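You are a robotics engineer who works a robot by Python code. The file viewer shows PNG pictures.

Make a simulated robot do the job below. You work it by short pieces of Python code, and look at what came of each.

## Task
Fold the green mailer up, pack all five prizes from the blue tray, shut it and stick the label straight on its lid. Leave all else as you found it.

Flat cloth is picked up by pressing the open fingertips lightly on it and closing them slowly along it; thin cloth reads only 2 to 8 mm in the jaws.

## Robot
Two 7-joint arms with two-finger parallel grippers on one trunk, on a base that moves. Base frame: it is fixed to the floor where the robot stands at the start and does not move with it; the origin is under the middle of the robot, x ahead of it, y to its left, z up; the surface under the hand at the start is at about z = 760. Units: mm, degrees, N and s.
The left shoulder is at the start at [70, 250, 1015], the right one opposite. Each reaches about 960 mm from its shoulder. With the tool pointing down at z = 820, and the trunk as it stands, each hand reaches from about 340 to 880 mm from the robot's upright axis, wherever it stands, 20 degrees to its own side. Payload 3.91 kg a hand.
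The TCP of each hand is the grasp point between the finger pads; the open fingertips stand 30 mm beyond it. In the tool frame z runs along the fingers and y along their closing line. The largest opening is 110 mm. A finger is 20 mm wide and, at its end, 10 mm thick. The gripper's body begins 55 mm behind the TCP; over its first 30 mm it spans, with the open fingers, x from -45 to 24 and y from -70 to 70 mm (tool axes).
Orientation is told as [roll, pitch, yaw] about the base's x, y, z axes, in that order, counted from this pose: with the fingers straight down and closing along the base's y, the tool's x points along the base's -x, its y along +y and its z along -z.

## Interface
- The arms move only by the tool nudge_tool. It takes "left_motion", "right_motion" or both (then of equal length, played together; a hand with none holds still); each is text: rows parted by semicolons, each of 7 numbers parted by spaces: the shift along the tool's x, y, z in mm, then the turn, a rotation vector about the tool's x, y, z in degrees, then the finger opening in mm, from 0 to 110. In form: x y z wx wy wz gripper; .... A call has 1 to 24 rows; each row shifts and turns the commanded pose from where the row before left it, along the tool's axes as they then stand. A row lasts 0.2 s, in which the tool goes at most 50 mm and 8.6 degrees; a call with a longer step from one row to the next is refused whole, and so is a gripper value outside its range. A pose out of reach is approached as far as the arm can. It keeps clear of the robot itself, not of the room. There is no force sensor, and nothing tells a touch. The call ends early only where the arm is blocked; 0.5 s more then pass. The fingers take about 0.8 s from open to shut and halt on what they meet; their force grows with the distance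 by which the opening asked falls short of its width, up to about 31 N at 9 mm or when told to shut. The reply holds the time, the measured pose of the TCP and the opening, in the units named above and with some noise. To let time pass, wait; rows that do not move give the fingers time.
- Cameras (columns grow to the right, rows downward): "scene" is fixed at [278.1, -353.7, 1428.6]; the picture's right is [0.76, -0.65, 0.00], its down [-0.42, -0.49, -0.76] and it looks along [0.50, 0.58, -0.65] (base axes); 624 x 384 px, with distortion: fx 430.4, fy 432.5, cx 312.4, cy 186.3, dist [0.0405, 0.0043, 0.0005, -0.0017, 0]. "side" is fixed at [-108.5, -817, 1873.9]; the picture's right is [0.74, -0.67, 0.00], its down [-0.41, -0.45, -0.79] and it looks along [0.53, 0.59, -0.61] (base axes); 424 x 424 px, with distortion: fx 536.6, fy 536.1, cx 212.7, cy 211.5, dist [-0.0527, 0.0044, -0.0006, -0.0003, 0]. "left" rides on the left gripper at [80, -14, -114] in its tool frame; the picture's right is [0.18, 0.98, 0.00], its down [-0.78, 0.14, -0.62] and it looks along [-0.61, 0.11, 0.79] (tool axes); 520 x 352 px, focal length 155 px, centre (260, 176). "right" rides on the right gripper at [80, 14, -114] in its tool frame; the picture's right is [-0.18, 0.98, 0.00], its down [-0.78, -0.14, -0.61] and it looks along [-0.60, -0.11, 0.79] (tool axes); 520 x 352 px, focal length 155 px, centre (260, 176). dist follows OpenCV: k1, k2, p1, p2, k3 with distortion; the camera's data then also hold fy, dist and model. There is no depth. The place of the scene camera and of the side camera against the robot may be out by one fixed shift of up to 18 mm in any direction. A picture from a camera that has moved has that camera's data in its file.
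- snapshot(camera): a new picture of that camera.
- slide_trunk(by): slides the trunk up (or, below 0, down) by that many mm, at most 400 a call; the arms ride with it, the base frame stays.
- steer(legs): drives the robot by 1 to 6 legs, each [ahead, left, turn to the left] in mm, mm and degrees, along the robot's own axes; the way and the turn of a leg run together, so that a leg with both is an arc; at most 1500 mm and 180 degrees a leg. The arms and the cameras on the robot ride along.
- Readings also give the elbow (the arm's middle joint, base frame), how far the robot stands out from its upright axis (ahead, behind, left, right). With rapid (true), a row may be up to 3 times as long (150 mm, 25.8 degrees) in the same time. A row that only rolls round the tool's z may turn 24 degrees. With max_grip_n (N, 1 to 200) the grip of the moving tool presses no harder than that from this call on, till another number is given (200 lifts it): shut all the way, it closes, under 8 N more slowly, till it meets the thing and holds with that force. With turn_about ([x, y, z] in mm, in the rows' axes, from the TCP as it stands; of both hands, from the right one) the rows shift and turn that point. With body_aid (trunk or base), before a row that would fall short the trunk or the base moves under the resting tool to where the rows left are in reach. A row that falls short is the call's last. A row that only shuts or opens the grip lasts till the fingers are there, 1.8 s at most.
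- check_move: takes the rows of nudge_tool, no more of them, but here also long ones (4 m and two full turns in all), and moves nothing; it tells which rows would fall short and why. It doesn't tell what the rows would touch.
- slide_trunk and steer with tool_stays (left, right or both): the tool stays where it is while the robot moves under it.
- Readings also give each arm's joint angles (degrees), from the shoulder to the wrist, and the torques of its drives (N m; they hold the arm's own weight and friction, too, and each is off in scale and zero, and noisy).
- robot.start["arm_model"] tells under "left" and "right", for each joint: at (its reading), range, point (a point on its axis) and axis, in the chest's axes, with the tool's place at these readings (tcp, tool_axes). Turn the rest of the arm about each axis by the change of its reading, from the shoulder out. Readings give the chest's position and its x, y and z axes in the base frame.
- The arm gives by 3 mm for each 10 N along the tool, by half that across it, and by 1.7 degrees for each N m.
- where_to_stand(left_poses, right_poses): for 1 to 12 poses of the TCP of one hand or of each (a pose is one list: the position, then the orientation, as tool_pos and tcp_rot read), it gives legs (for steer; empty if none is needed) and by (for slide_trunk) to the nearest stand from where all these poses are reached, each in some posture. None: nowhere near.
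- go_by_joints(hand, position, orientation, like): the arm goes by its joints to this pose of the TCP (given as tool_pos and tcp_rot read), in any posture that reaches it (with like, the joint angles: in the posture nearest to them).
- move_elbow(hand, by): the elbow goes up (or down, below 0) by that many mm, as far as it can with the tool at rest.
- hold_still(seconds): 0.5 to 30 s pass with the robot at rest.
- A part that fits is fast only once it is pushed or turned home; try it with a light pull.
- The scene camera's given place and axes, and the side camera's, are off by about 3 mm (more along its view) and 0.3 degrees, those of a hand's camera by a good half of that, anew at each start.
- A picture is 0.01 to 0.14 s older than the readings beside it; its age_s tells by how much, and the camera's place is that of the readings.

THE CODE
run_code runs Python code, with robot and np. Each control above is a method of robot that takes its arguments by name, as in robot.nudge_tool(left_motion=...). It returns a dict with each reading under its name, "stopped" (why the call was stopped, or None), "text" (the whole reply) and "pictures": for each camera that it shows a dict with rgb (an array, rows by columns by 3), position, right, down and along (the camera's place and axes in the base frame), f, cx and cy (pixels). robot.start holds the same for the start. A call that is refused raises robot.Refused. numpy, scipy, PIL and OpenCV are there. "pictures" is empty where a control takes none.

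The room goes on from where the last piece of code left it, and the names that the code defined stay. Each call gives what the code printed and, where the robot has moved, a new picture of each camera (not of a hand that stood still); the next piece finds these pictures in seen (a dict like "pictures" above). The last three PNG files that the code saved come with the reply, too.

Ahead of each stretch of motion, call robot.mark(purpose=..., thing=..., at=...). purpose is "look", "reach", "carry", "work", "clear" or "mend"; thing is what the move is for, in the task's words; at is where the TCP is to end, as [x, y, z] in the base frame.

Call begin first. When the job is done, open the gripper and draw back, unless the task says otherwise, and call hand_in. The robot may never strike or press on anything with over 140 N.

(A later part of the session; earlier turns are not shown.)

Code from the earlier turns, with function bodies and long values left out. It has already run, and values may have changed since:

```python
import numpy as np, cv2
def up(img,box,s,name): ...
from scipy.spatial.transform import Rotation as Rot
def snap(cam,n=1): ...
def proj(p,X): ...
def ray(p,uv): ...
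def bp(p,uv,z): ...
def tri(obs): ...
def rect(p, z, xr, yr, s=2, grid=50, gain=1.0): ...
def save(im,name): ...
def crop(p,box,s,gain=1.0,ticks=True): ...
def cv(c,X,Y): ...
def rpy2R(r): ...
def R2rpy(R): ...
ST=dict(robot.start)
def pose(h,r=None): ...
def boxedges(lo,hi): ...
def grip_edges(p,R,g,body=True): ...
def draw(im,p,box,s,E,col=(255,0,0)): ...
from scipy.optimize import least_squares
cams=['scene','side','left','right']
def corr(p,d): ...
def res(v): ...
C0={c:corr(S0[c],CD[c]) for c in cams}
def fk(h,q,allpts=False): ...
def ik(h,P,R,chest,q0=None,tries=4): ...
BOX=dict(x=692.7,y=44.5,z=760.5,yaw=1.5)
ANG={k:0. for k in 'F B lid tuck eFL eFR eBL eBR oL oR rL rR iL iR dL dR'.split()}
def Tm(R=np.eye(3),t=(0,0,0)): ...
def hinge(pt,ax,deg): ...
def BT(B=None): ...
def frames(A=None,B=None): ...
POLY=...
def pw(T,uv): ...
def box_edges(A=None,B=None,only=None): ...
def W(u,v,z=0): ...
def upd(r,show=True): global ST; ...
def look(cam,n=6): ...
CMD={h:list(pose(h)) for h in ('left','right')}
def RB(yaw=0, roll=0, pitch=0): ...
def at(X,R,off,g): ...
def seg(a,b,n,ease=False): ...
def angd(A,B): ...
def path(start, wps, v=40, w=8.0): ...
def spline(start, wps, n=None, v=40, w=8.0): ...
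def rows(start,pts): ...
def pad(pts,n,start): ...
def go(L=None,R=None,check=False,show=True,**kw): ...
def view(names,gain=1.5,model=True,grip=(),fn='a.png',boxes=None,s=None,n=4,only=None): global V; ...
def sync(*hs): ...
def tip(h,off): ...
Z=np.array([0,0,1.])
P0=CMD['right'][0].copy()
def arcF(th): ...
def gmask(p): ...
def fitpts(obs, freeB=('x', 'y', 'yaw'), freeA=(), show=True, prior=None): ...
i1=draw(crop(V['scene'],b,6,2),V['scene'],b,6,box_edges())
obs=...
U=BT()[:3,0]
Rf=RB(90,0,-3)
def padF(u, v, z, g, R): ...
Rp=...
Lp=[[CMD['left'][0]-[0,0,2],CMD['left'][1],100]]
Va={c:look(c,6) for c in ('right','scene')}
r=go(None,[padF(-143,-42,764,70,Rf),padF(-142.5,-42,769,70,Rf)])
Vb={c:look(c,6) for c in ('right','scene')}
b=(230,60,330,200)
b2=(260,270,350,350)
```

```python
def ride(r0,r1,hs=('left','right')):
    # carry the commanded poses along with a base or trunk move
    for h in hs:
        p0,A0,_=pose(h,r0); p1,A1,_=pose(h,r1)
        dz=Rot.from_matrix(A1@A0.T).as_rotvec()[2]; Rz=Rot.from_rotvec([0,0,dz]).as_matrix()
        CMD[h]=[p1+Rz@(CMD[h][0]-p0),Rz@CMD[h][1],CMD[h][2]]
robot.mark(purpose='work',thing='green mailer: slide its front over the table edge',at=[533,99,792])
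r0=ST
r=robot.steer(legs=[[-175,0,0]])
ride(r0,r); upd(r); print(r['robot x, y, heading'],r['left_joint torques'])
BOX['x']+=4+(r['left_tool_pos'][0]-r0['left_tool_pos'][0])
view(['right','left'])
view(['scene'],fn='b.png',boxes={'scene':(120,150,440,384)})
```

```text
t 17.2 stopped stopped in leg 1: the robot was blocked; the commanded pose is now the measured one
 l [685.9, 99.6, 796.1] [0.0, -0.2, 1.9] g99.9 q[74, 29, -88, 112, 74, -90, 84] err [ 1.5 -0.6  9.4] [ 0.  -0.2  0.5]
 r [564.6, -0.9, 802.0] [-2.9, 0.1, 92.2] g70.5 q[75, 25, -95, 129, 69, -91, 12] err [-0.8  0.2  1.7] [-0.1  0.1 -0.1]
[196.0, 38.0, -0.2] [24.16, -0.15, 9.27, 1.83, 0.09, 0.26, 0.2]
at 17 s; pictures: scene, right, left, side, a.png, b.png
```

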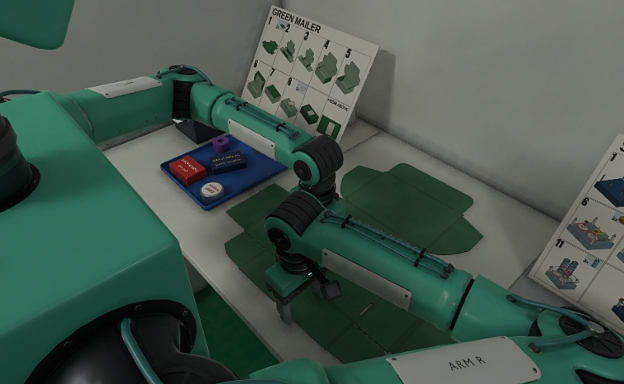

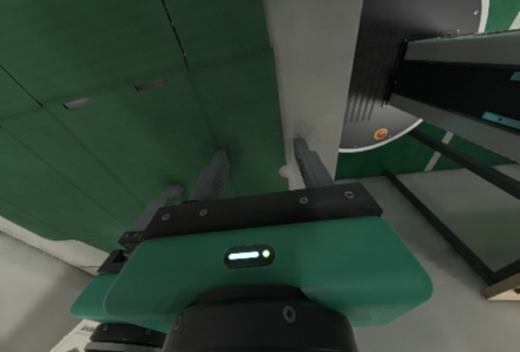

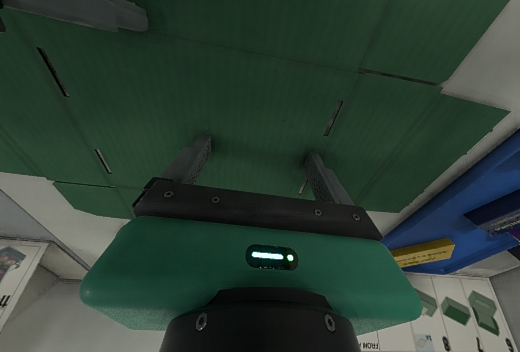

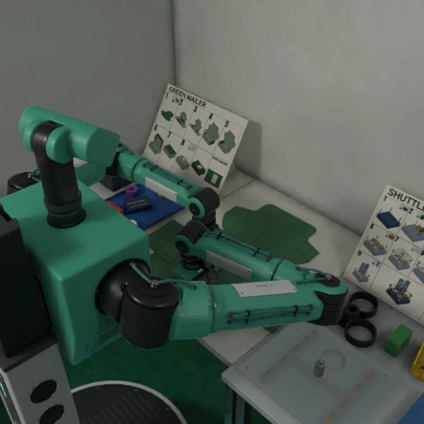

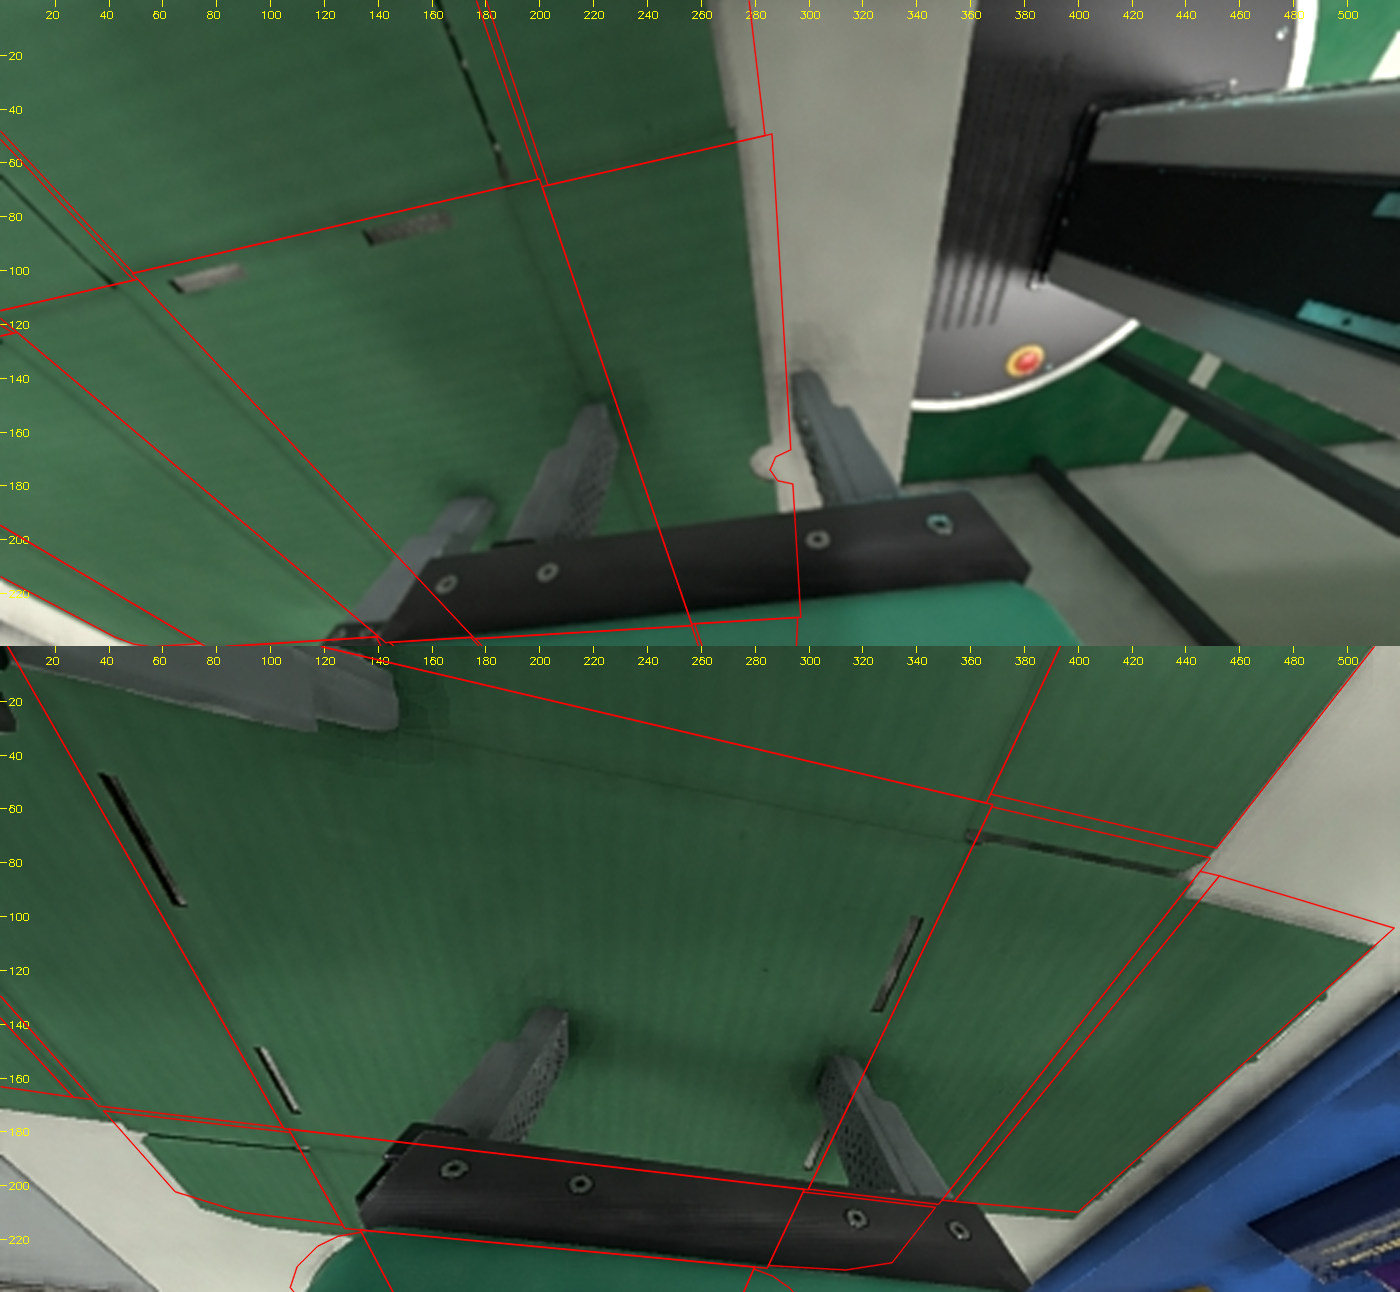

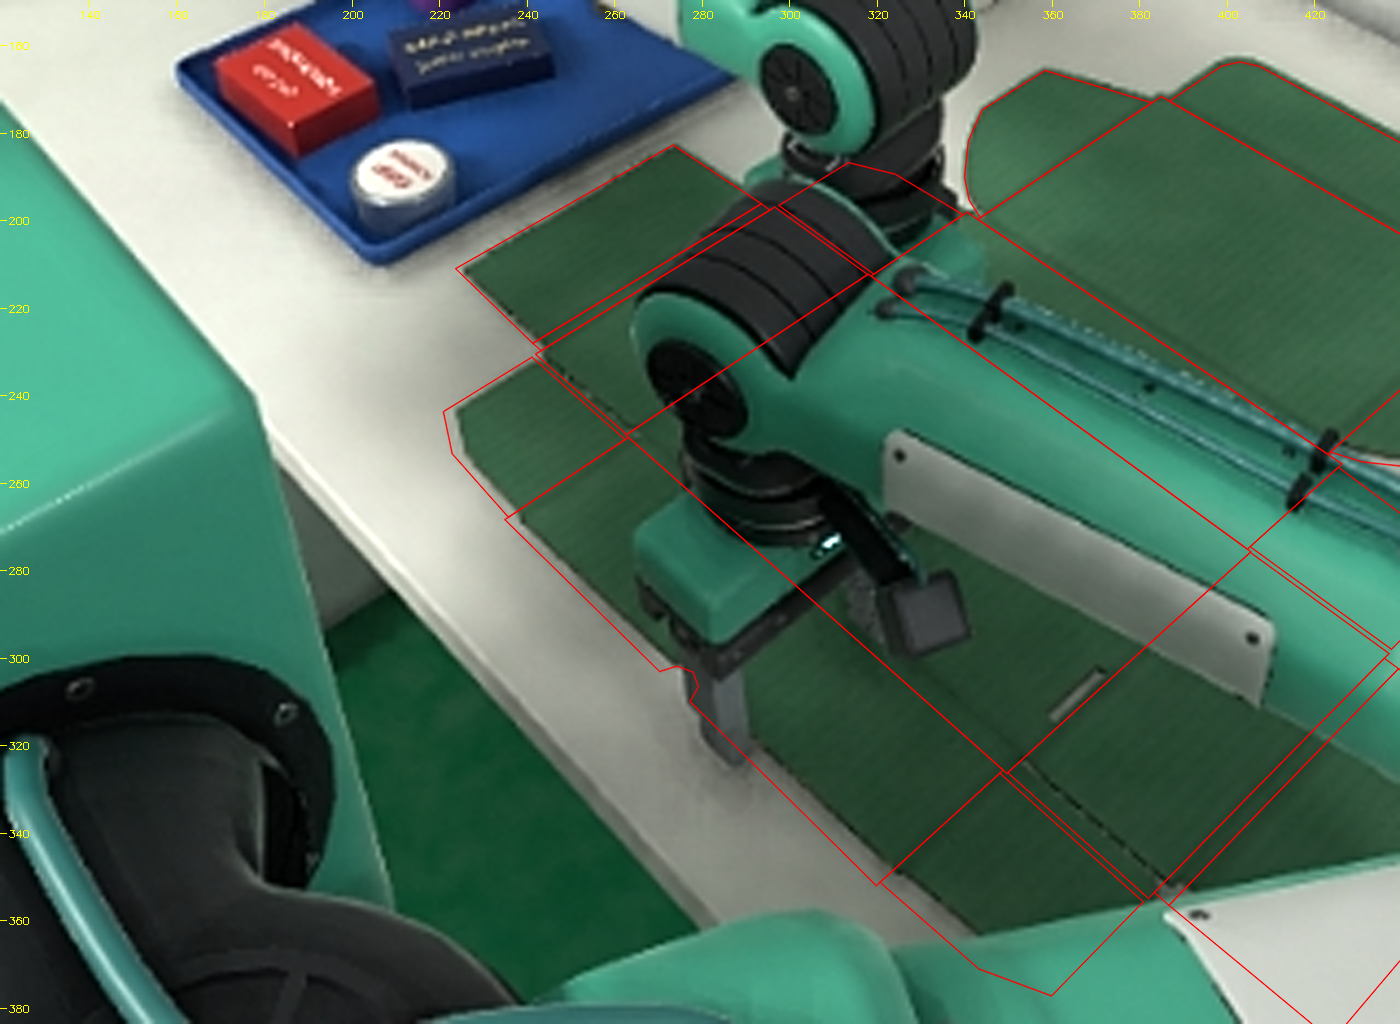

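```python
sync('left','right')
robot.mark(purpose='reach',thing='green mailer: make room at the table edge',at=[686,100,796])
r0=ST
r=robot.steer(legs=[[-135,0,0]],tool_stays='left')
upd(r); print(r['robot x, y, heading']); sync('left','right')
from scipy.ndimage import map_coordinates, gaussian_filter
def outline_pts(step=10):
    out=[]
    from matplotlib.path import Path
    return out
def inpoly(q,P_):
    return cv2.pointPolygonTest(np.float32(P_),(float(q[0]),float(q[1])),False)>=0
OUT=[]
for k,P_ in POLY.items():
    for i in range(len(P_)):
        a=np.array(P_[i],float);b=np.array(P_[(i+1)%len(P_)],float);L=np.linalg.norm(b-a)
        if L<14: continue
        t=(b-a)/L; n=np.array([t[1],-t[0]])
        if inpoly((a+b)/2+n,P_): n=-n
        for s in np.arange(5,L-3,8):
            q=a+t*s
            free=not any(inpoly(q+n*d,Q) for Q in POLY.values() for d in (4,10))
            OUT.append((k,q,t,n,free))
def autofit(pics,freeB=('x','y','yaw'),freeA=(),rng=(14,6,3),panels=None,show=True):
    G=[gaussian_filter(gmask(p),0.5) for p in pics]
    for R_ in rng:
        T=frames(); M=[]
        for p,g in zip(pics,G):
            H_,W_=g.shape
            for k,q,t,n,free in OUT:
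                if (panels is None and not free) or (panels is not None and k not in panels): continue
                a=proj(p,pw(T[k],q)); 
                if not(3<a[0]<W_-4 and 3<a[1]<H_-4): continue
                tt=proj(p,pw(T[k],q+t))-a; nn=proj(p,pw(T[k],q+n))-a
                N=np.array([tt[1],-tt[0]])/np.linalg.norm(tt); N=N*np.sign(N@nn)
                sc=max(np.linalg.norm(tt),0.4); ss=np.arange(-R_*sc-3,R_*sc+3.01,.25)
                pr=map_coordinates(g,[a[1]+ss*N[1],a[0]+ss*N[0]],order=1,mode='nearest')
                lum=map_coordinates(np.asarray(p['rgb']).mean(-1),[a[1]+ss*N[1],a[0]+ss*N[0]],order=1,mode='nearest')
                rb=map_coordinates(np.asarray(p['rgb'])[...,2]-np.asarray(p['rgb'])[...,0],[a[1]+ss*N[1],a[0]+ss*N[0]],order=1,mode='nearest')
                i=np.arange(10,len(ss)-10)
                ok=(pr[i-10]>.25)&(pr[i+10]<.12)&(lum[i+10]>1.3*lum[i-10])&(rb[i-10]<.45*lum[i-10])
                if not ok.any(): continue
                d=(lum[i+2]-lum[i-2])*ok; j=i[np.argmax(d)]
                M.append((p,k,q,a+ss[j]*N,N))
        def f(v):
            B=dict(BOX);A=dict(ANG)
            for k,x in zip(freeB,v): B[k]=x
            for k,x in zip(freeA,v[len(freeB):]): A[k]=x
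            T=frames(A,B); return np.r_[[(proj(p,pw(T[k],q))-px)@N for p,k,q,px,N in M],(v-v0)*.05]
        v0=np.array([BOX.get(k,0) for k in freeB]+[ANG[k] for k in freeA],float)
        s=least_squares(f,v0,loss='cauchy',f_scale=max(1,R_/4))
        for k,x in zip(freeB,s.x): BOX[k]=float(x)
        for k,x in zip(freeA,s.x[len(freeB):]): ANG[k]=float(x)
    if show: print(len(M),'pts',{k:round(BOX[k],1) for k in freeB},{k:round(ANG[k],1) for k in freeA},'med res',np.median(np.abs(s.fun)).round(2))
V={c:look(c,4) for c in cams}
BOX['x']+=8;BOX['yaw']=4
autofit([V['scene'],V['side']]); autofit([V['left'],V['right']]); autofit(list(V.values()))
view(['scene'],fn='b.png',boxes={'scene':(170,140,490,384)})
```

```text
t 20.6 stopped None
 l [683.7, 97.9, 795.3] [0.1, -0.2, 1.7] g99.9 q[76, 22, -86, 86, 77, -88, 66] err [-2.2 -1.7 -0.8] [ 0.1  0.  -0.2]
 r [427.2, -0.6, 801.3] [-2.9, 0.2, 92.0] g70.5 q[75, 25, -95, 129, 69, -91, 12] err [-137.4    0.3   -0.7] [-0.1 -0.  -0.2]
[62.1, 35.3, -0.1]
301 pts {'x': 684.8, 'y': 44.0, 'yaw': 3.4} {} med res 0.29
110 pts {'x': 685.9, 'y': 48.1, 'yaw': 2.6} {} med res 0.88
408 pts {'x': 685.1, 'y': 44.6, 'yaw': 3.3} {} med res 0.34
at 21 s; pictures: scene, right, side, b.png
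```

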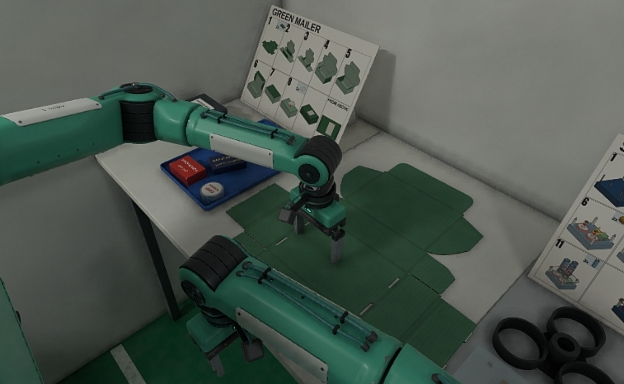

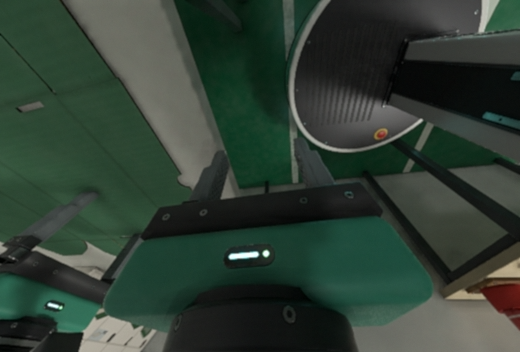

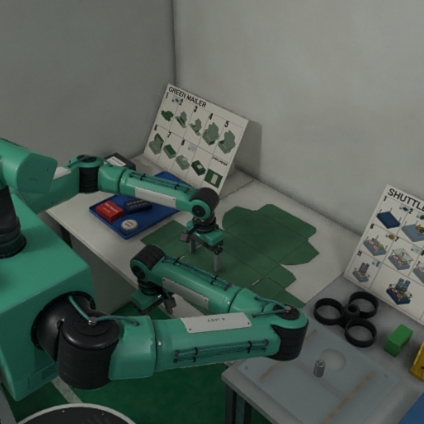

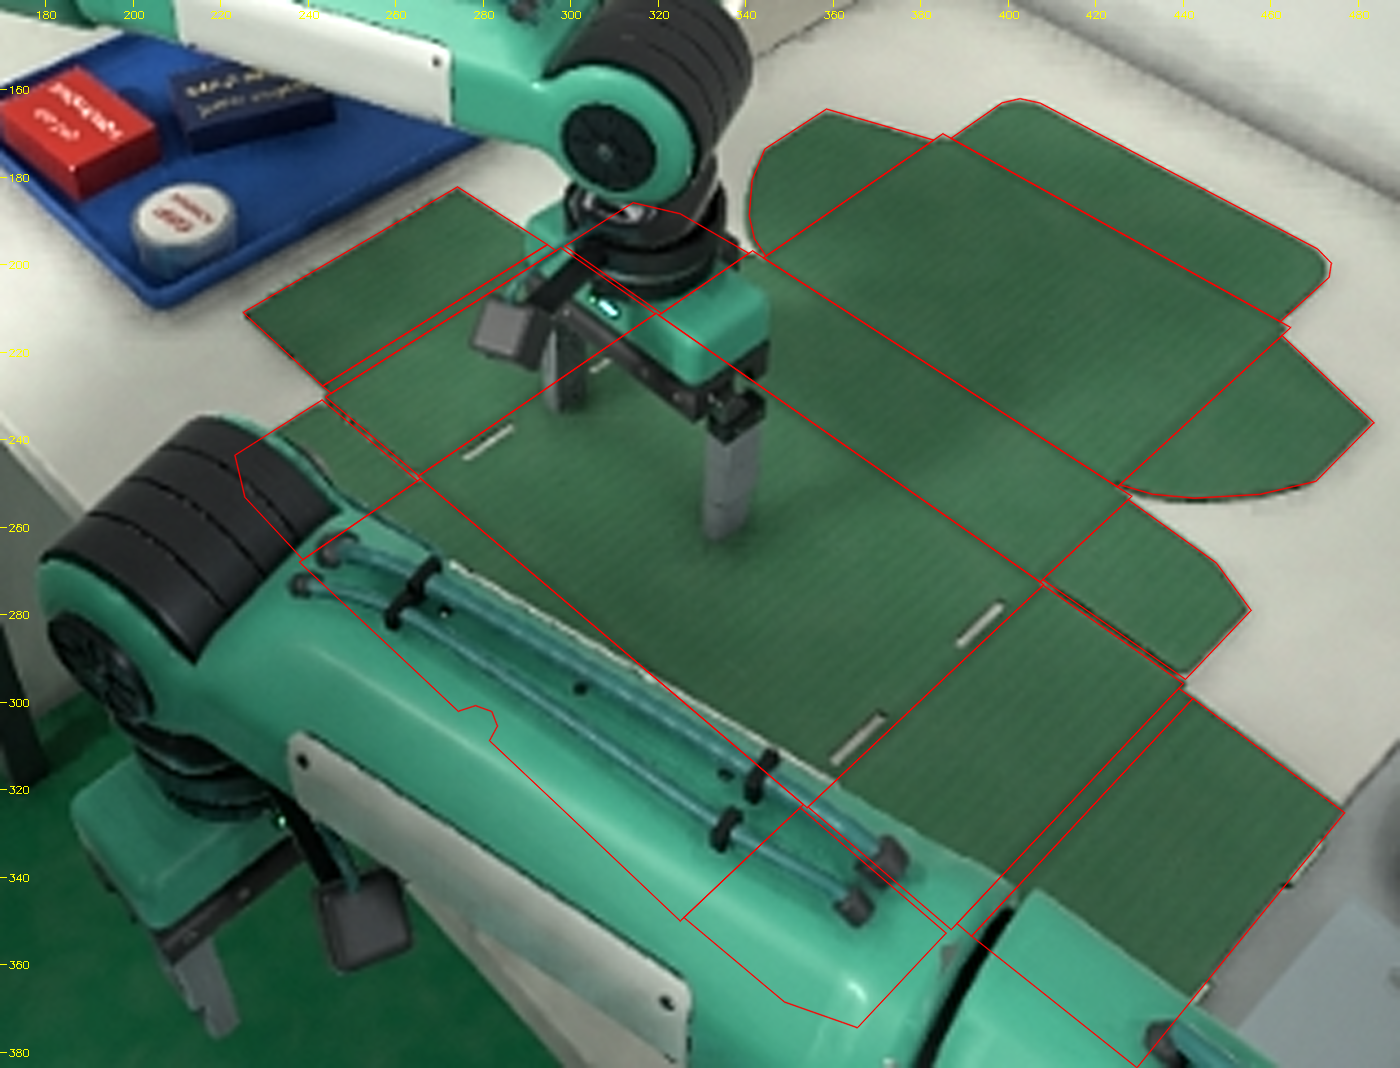

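```python
for c,uv in (('scene',(200,290)),):
    pass
im=rect(C0['scene'],760,(440,510),(-120,400),2.5,grid=0); col=im.astype(float).min(-1)
for y in (300,150,0,-80):
    j=int((400-y)*2.5); pr=col[:,j-3:j+4].mean(1); print(y,[int(x) for x in pr[50:130:5]],'x from',510-20,'step -2')
B0=BT(); NB=dict(BOX,x=527.,y=42.,yaw=1.5); M=BT(NB)@np.linalg.inv(B0)
pL=CMD['left'][0].copy(); pL[2]=786.5; RL=CMD['left'][1]
L0=[pL,RL,100]; L1=[(M@np.r_[pL,1])[:3],M[:3,:3]@RL,100]
Lp=seg(CMD['left'],L0,2)+seg(L0,L1,10,ease=True)
BOX.update(NB)
Rr=RB(90,0,-35)
def hookF(phi,rad=52,v=-60,R=None):
    R=Rr if R is None else R
    return at(W(-80-rad*np.cos(np.radians(phi)),v,rad*np.sin(np.radians(phi))),R,(0,-10,30),0)
H0=at(W(-130,-60,-45),Rr,(0,-10,30),0)
Rp=spline(CMD['right'],[[H0[0]+[-5,5,35],RB(90,0,-25),15],H0],n=8)
go(Lp,Rp,check=True)
```

```text
300 [131, 131, 130, 129, 129, 128, 128, 128, 127, 129, 135, 109, 98, 105, 82, 48] x from 490 step -2
150 [130, 131, 131, 132, 133, 133, 132, 136, 140, 114, 107, 117, 63, 2, 8, 7] x from 490 step -2
0 [98, 98, 97, 96, 95, 98, 91, 66, 67, 70, 29, 9, 10, 9, 10, 10] x from 490 step -2
-80 [97, 96, 96, 95, 99, 95, 66, 66, 64, 22, 9, 9, 8, 7, 6, 6] x from 490 step -2
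12 rows: every row is in reach
at 21 s; pictures: scene, side
```

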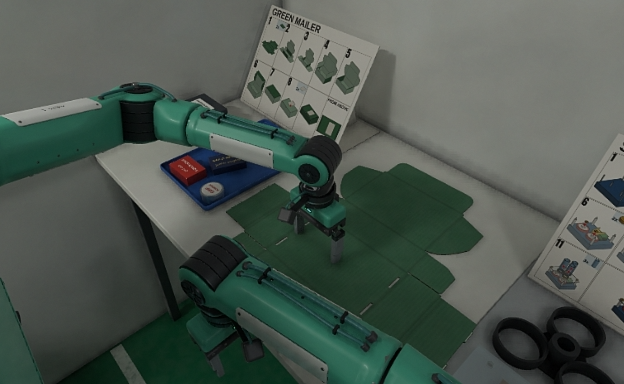

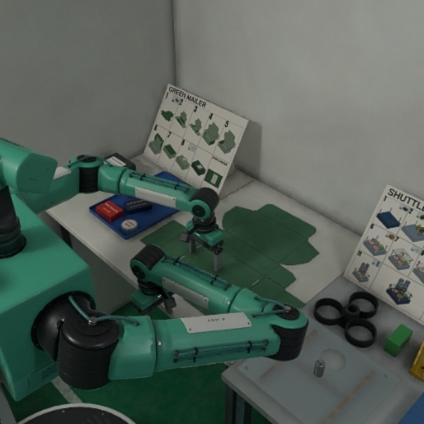

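```python
robot.mark(purpose='work',thing='green mailer: slide its front over the table edge',at=list(L1[0].round(0)))
r=go(Lp,Rp)
print(r['left_joint torques'],r['right_joint torques'])
V={c:look(c,4) for c in cams}
autofit([V['scene'],V['side']],rng=(25,10,4))
view(['right','left'])
view(['scene'],fn='b.png',boxes={'scene':(120,140,440,384)})
```

```text
t 23.4 stopped None
 l [531.4, 94.6, 792.6] [-0.1, -0.7, 0.0] g99.8 q[72, 29, -88, 114, 72, -90, 85] err [ 4.1 -0.7  6.1] [-0.2 -0.5  0.1]
 r [372.8, -23.0, 738.0] [-35.1, -0.2, 91.5] g0.0 q[68, 18, -121, 140, 20, -106, 36] err [-0.4 -1.   2.7] [ 0.2 -0.1 -0. ]
[13.61, -0.68, 2.42, 2.05, 1.44, 0.18, 0.26] [16.77, 0.62, 4.95, 6.57, -0.45, -0.44, -0.04]
278 pts {'x': 576.0, 'y': 42.3, 'yaw': 6.3} {} med res 0.2
at 23 s; pictures: scene, right, left, side, a.png, b.png
```

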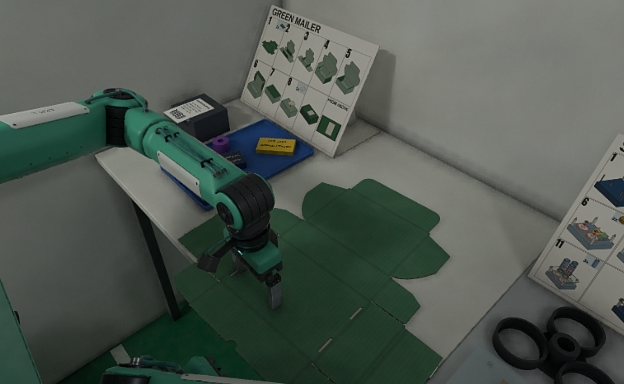

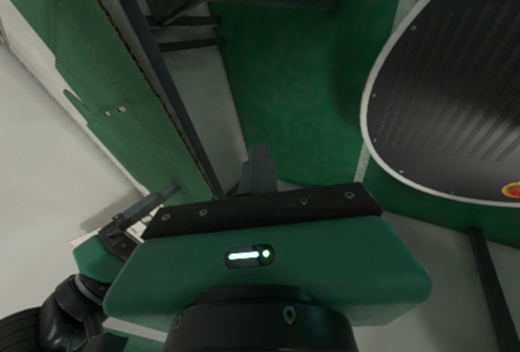

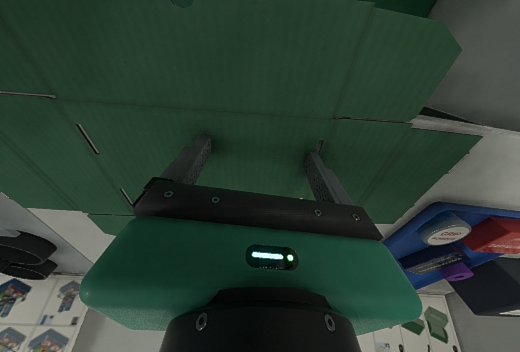

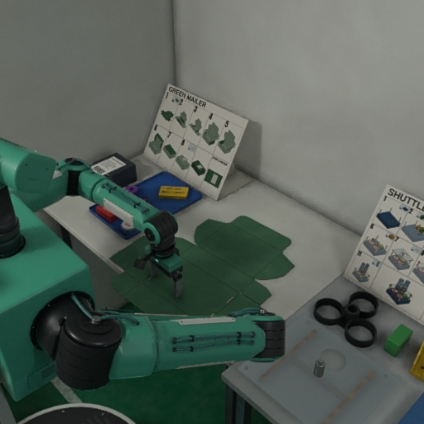

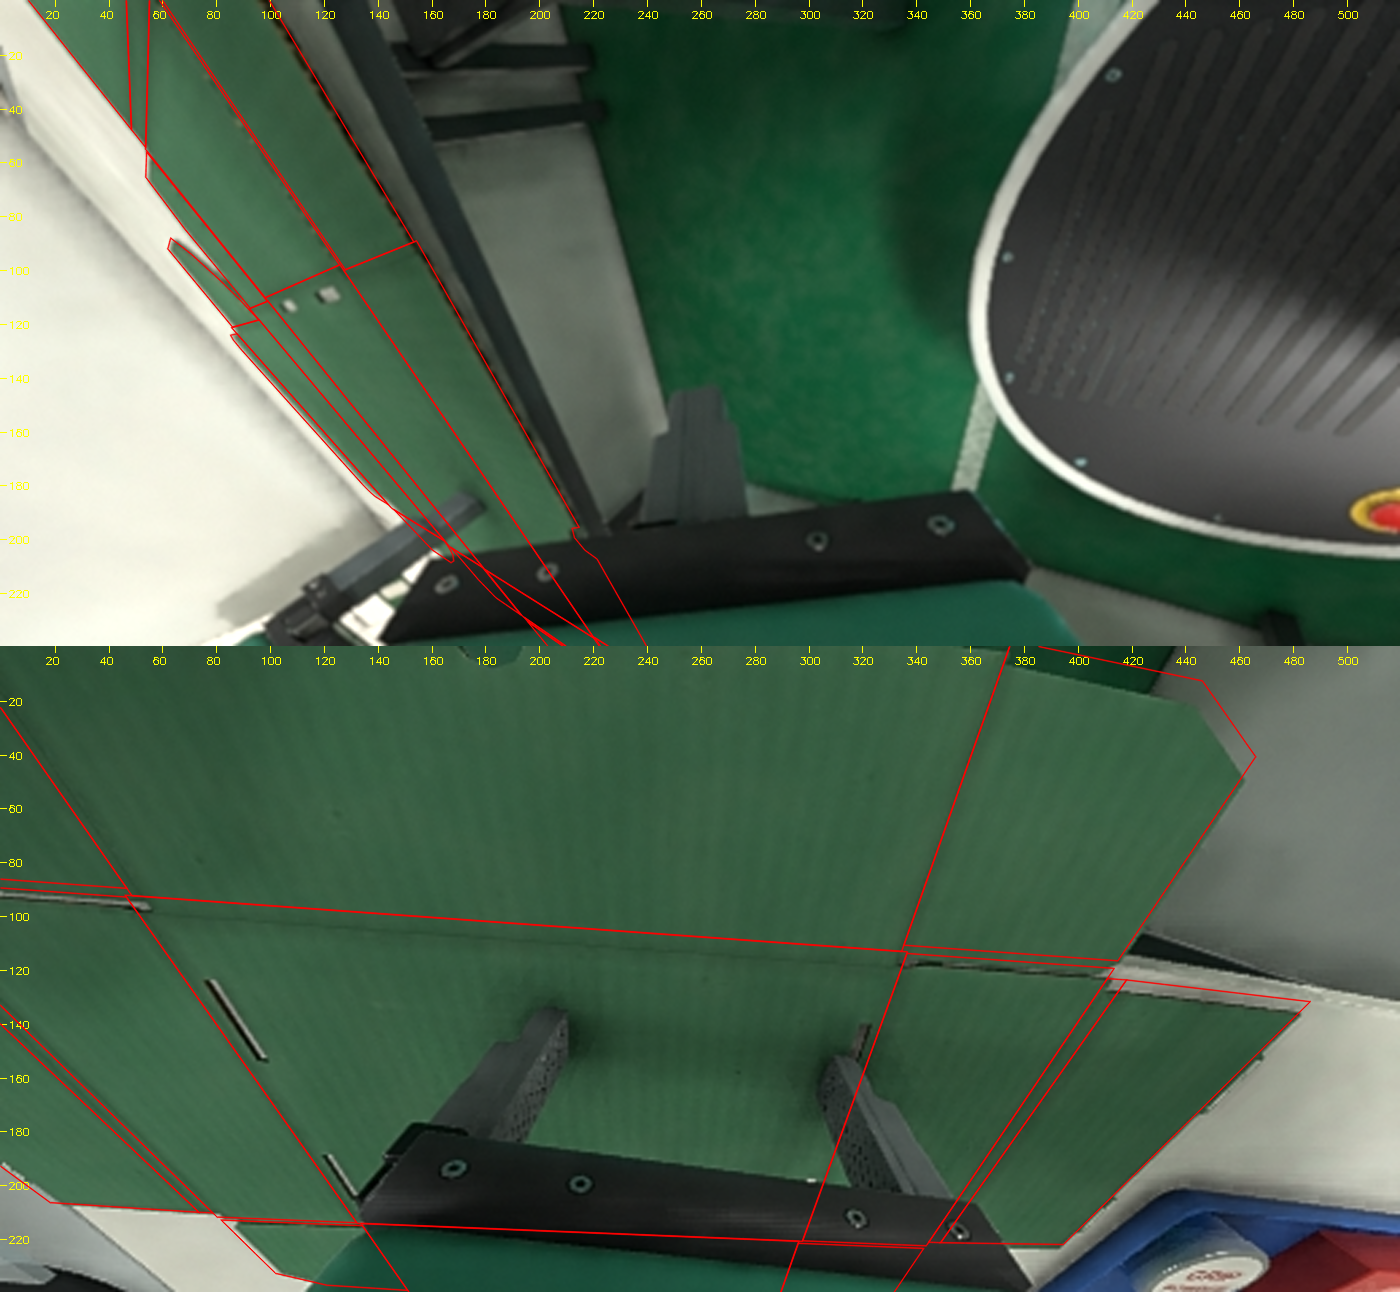

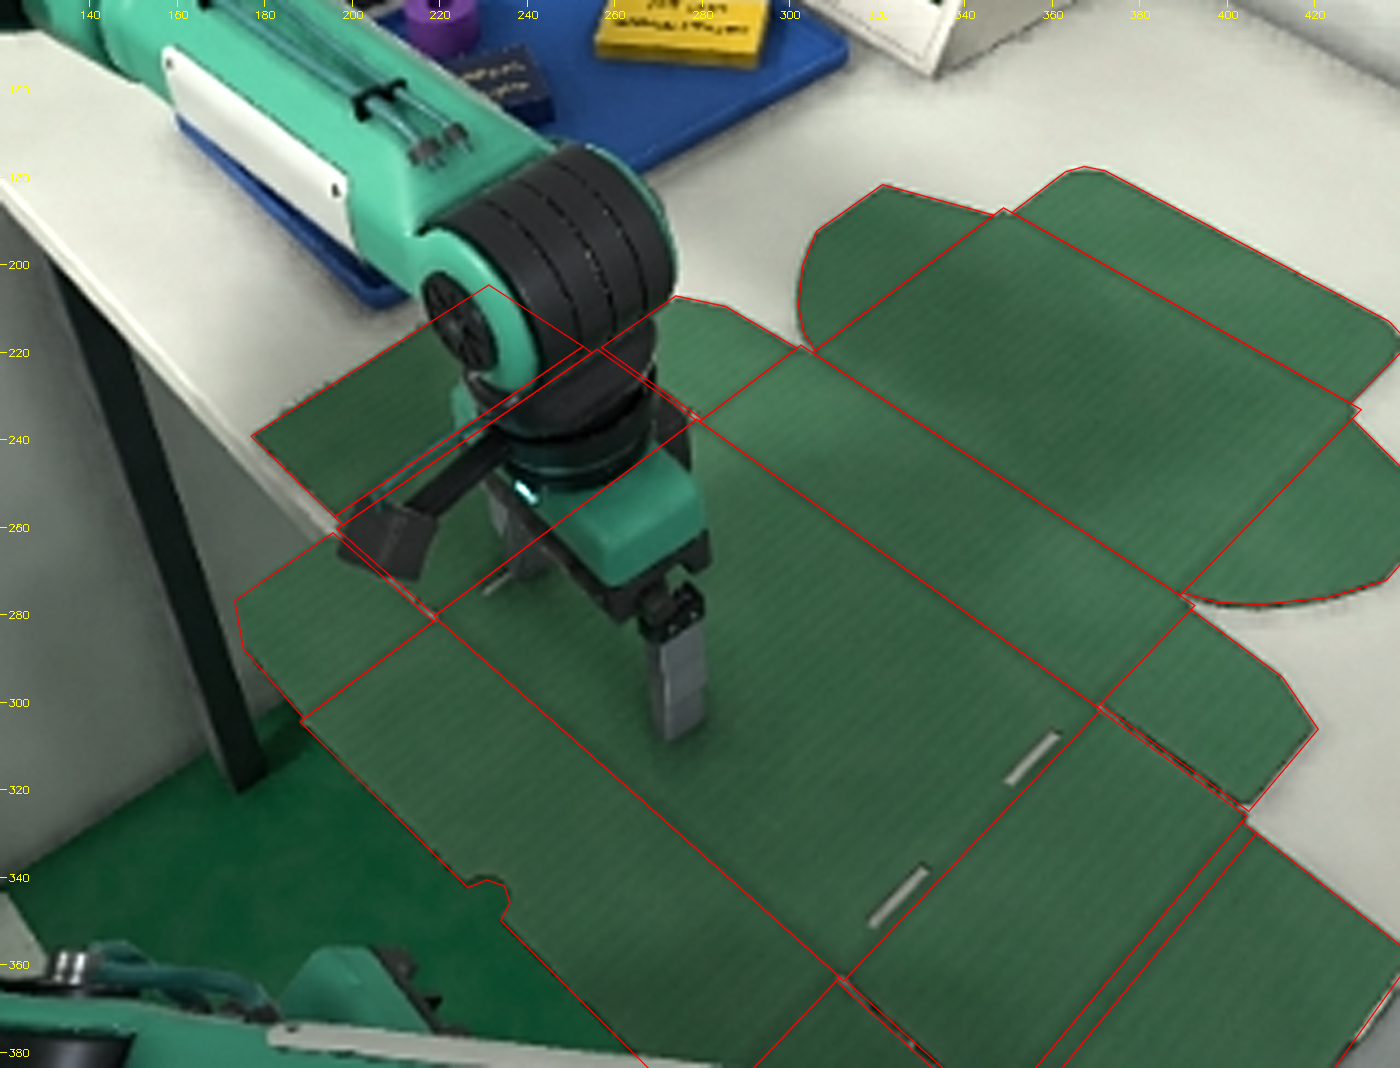

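```python
CMD['right'][0]=CMD['right'][0]+np.array([-0.3,-0.7,1.5])
BOX['x']+=1
robot.mark(purpose='reach',thing='green mailer: floor panel and underside of front wall',at=list(np.r_[W(25,48)[:2],792].round(0)))
pL=CMD['left'][0]; 
Lp=spline(CMD['left'],[[np.r_[pL[:2]+[4,0],801],CMD['left'][1],100],[np.r_[W(22,48)[:2],801],RB(0),100],[np.r_[W(25,48)[:2],786.5],RB(0),100]],n=6)
Rr=RB(90,0,-35)
H0=at(W(-130,-68,-42),Rr,(0,-10,30),0)
Rp=spline(CMD['right'],[H0],n=6)
r=go(Lp,Rp)
print(r['left_joint torques'],r['right_joint torques'])
robot.mark(purpose='work',thing='green mailer: fold front wall up',at=list(hookF(45,52,-68)[0].round(0)))
Rp=spline(CMD['right'],[at(W(-131,-68,-15),Rr,(0,-10,30),0)]+[hookF(t,52,-68) for t in (10,28,45)],n=6)
r=go(None,Rp)
print(r['left_joint torques'],r['right_joint torques'])
ANG['F']=47
view(['right','left'])
view(['scene'],fn='b.png',boxes={'scene':(120,140,440,384)})
```

```text
t 25.2 stopped None
 l [598.3, 91.3, 792.7] [0.0, 0.3, 6.0] g99.4 q[73, 26, -86, 102, 75, -90, 82] err [ 1.7 -1.5  6.2] [-0.   0.3 -0.3]
 r [429.1, -42.1, 737.3] [-34.9, 0.0, 96.4] g0.0 q[75, 26, -121, 137, 21, -92, 27] err [-0.8  0.1 -1. ] [-0.   0.1  0.1]
[19.98, 1.54, 5.41, -1.52, -0.93, 0.49, 0.12] [16.95, 0.95, 5.02, 5.19, -0.7, -0.21, -0.02]
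t 26.7 stopped None
 l [600.7, 91.1, 793.7] [-0.1, 0.2, 6.6] g100.0 q[74, 26, -86, 102, 75, -89, 82] err [ 4.1 -1.7  7.2] [-0.1  0.2  0.3]
 r [440.7, -41.5, 813.6] [-34.6, 0.2, 96.5] g0.0 q[84, 27, -113, 143, 34, -94, 25] err [-2.4 -0.7 -3.5] [-0.2  0.4  0.2]
[18.19, 0.93, 4.27, 0.85, -0.14, 0.24, -0.04] [18.98, 0.78, 7.67, 2.48, -1.49, -0.54, 0.08]
at 27 s; pictures: scene, right, left, side, a.png, b.png
```

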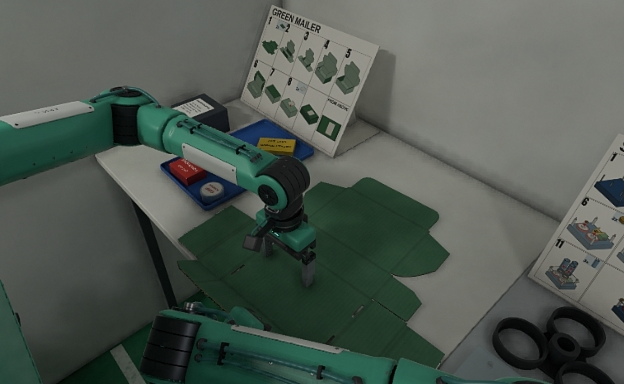

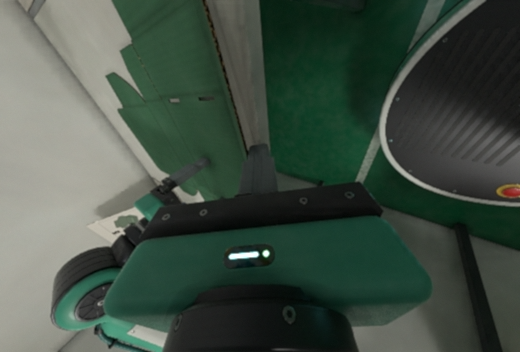

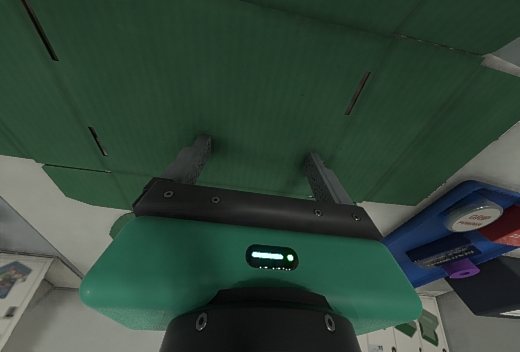

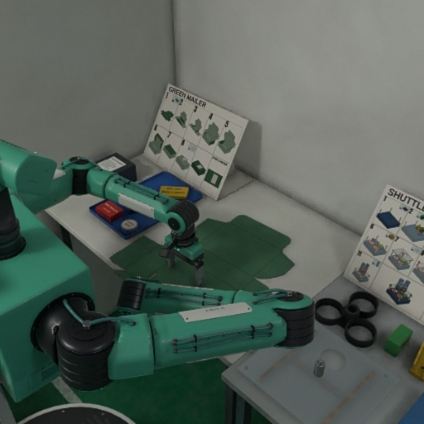

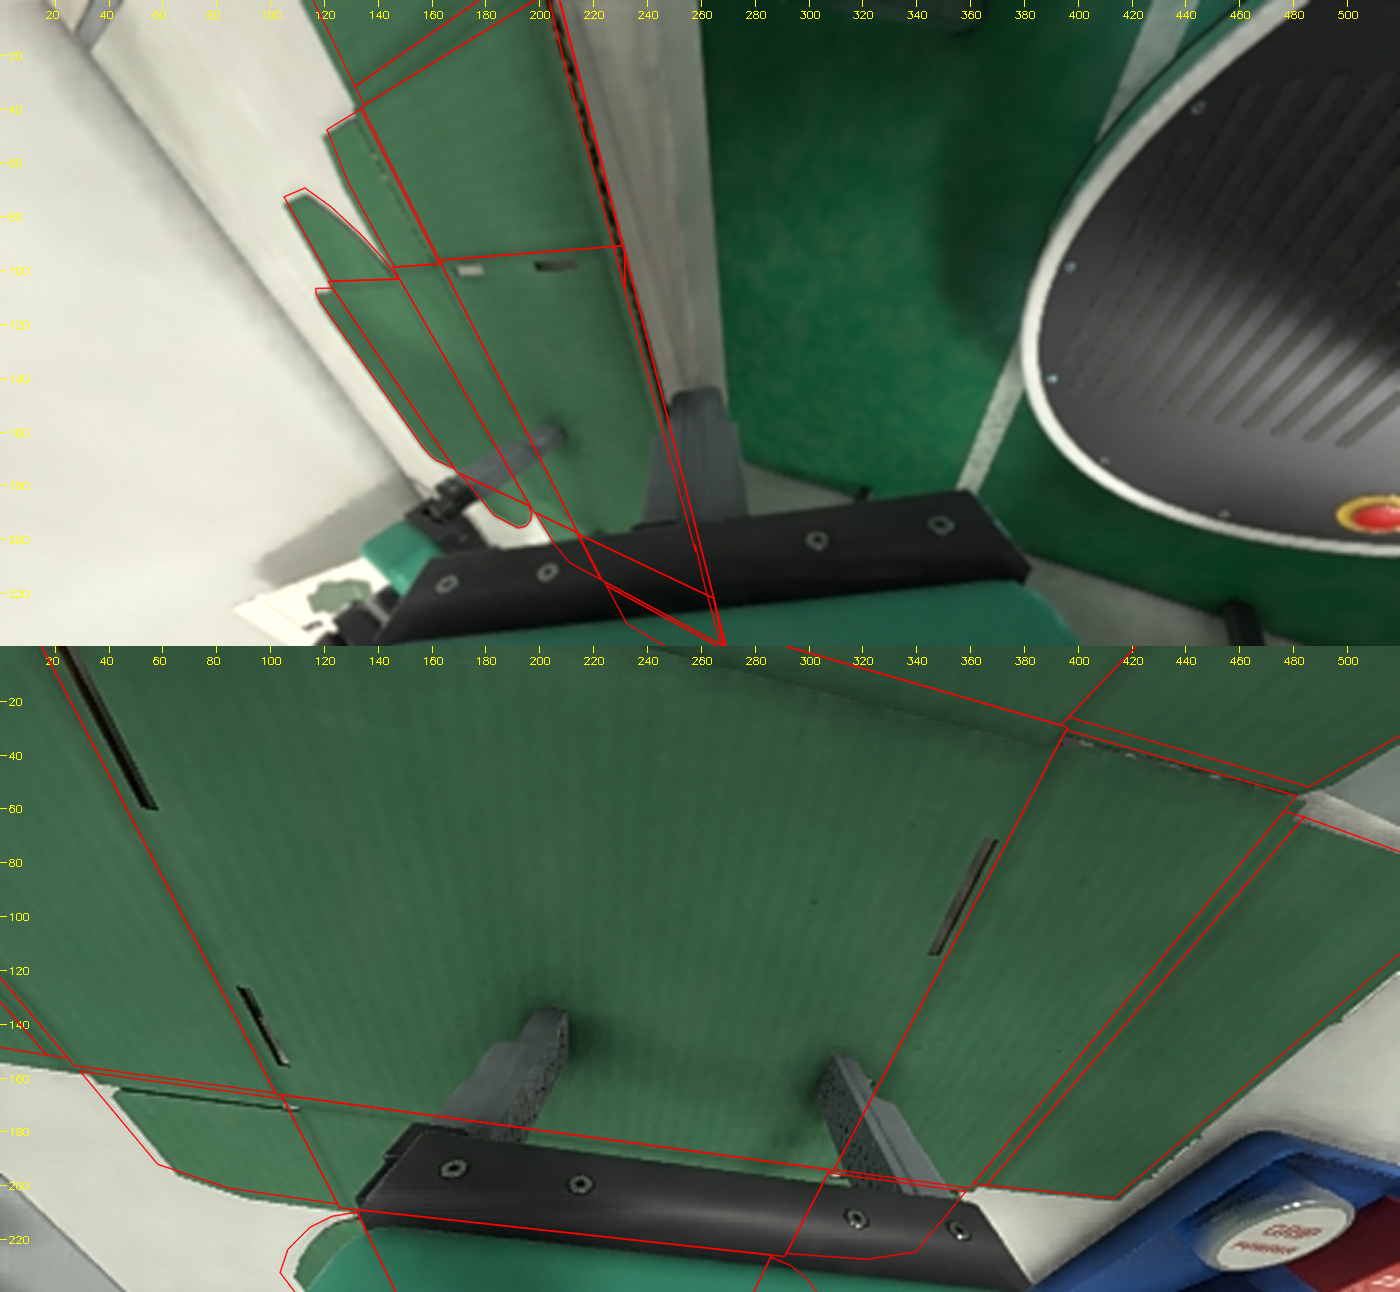

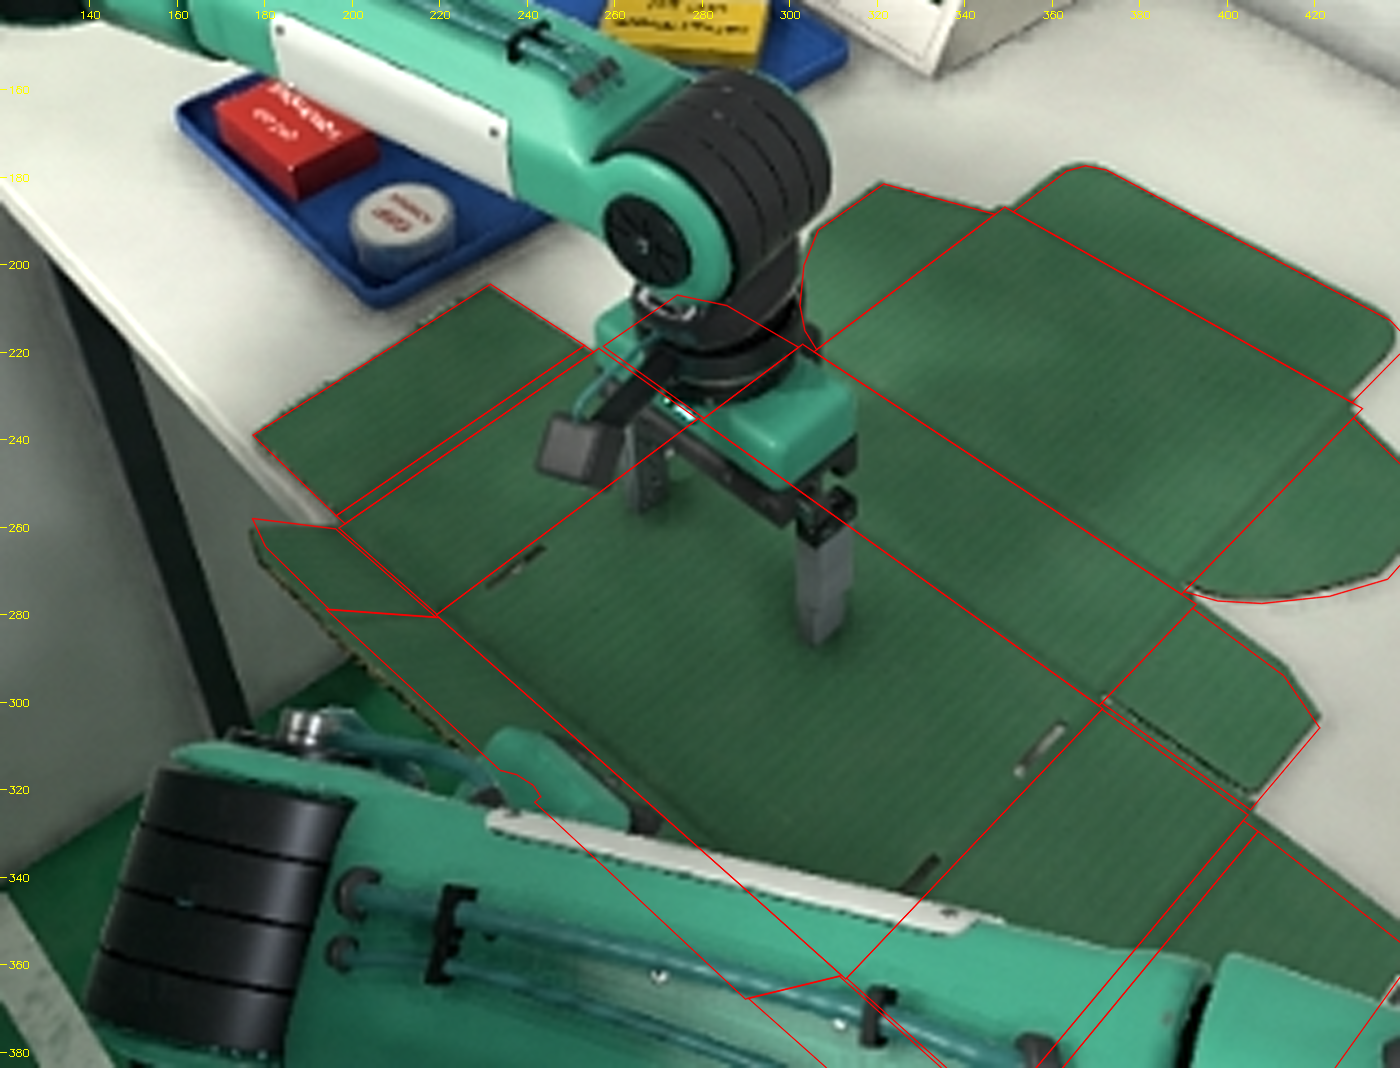

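```python
BOX['x']+=1.5; BOX['yaw']+=0.4
robot.mark(purpose='work',thing='green mailer: fold front wall up',at=list(hookF(118,55,-62)[0].round(0)))
Lp=[[CMD['left'][0]-[0,0,4],CMD['left'][1],100]]
Rp=[hookF(t,rr,v) for t,rr,v in ((52,53,-67),(64,55,-65),(76,56,-63),(88,56,-62),(100,56,-62),(110,56,-62),(118,56,-62))]
r=go(Lp,Rp)
print(r['left_joint torques'],r['right_joint torques'],tip('right',(0,-10,30)))
ANG['F']=112
view(['right','left'])
view(['scene'],fn='b.png',boxes={'scene':(120,140,440,384)})
```

```text
t 28.6 stopped None
 l [600.3, 92.0, 792.5] [-0.1, -0.2, 6.5] g100.0 q[74, 26, -86, 102, 75, -89, 82] err [ 3.7 -0.8 10. ] [-0.1 -0.2  0.2]
 r [507.1, -28.3, 831.6] [-35.0, 0.0, 96.3] g0.0 q[88, 29, -109, 135, 40, -86, 17] err [ 0.  -0.   1.8] [-0. -0.  0.]
[15.41, -0.86, 2.63, 0.18, 0.3, 0.69, 0.23] [17.16, -0.13, 7.19, 1.22, -0.85, -0.1, 0.03] [532.34542897 -25.51287869 812.76120303]
at 29 s; pictures: scene, right, side, a.png, b.png
```

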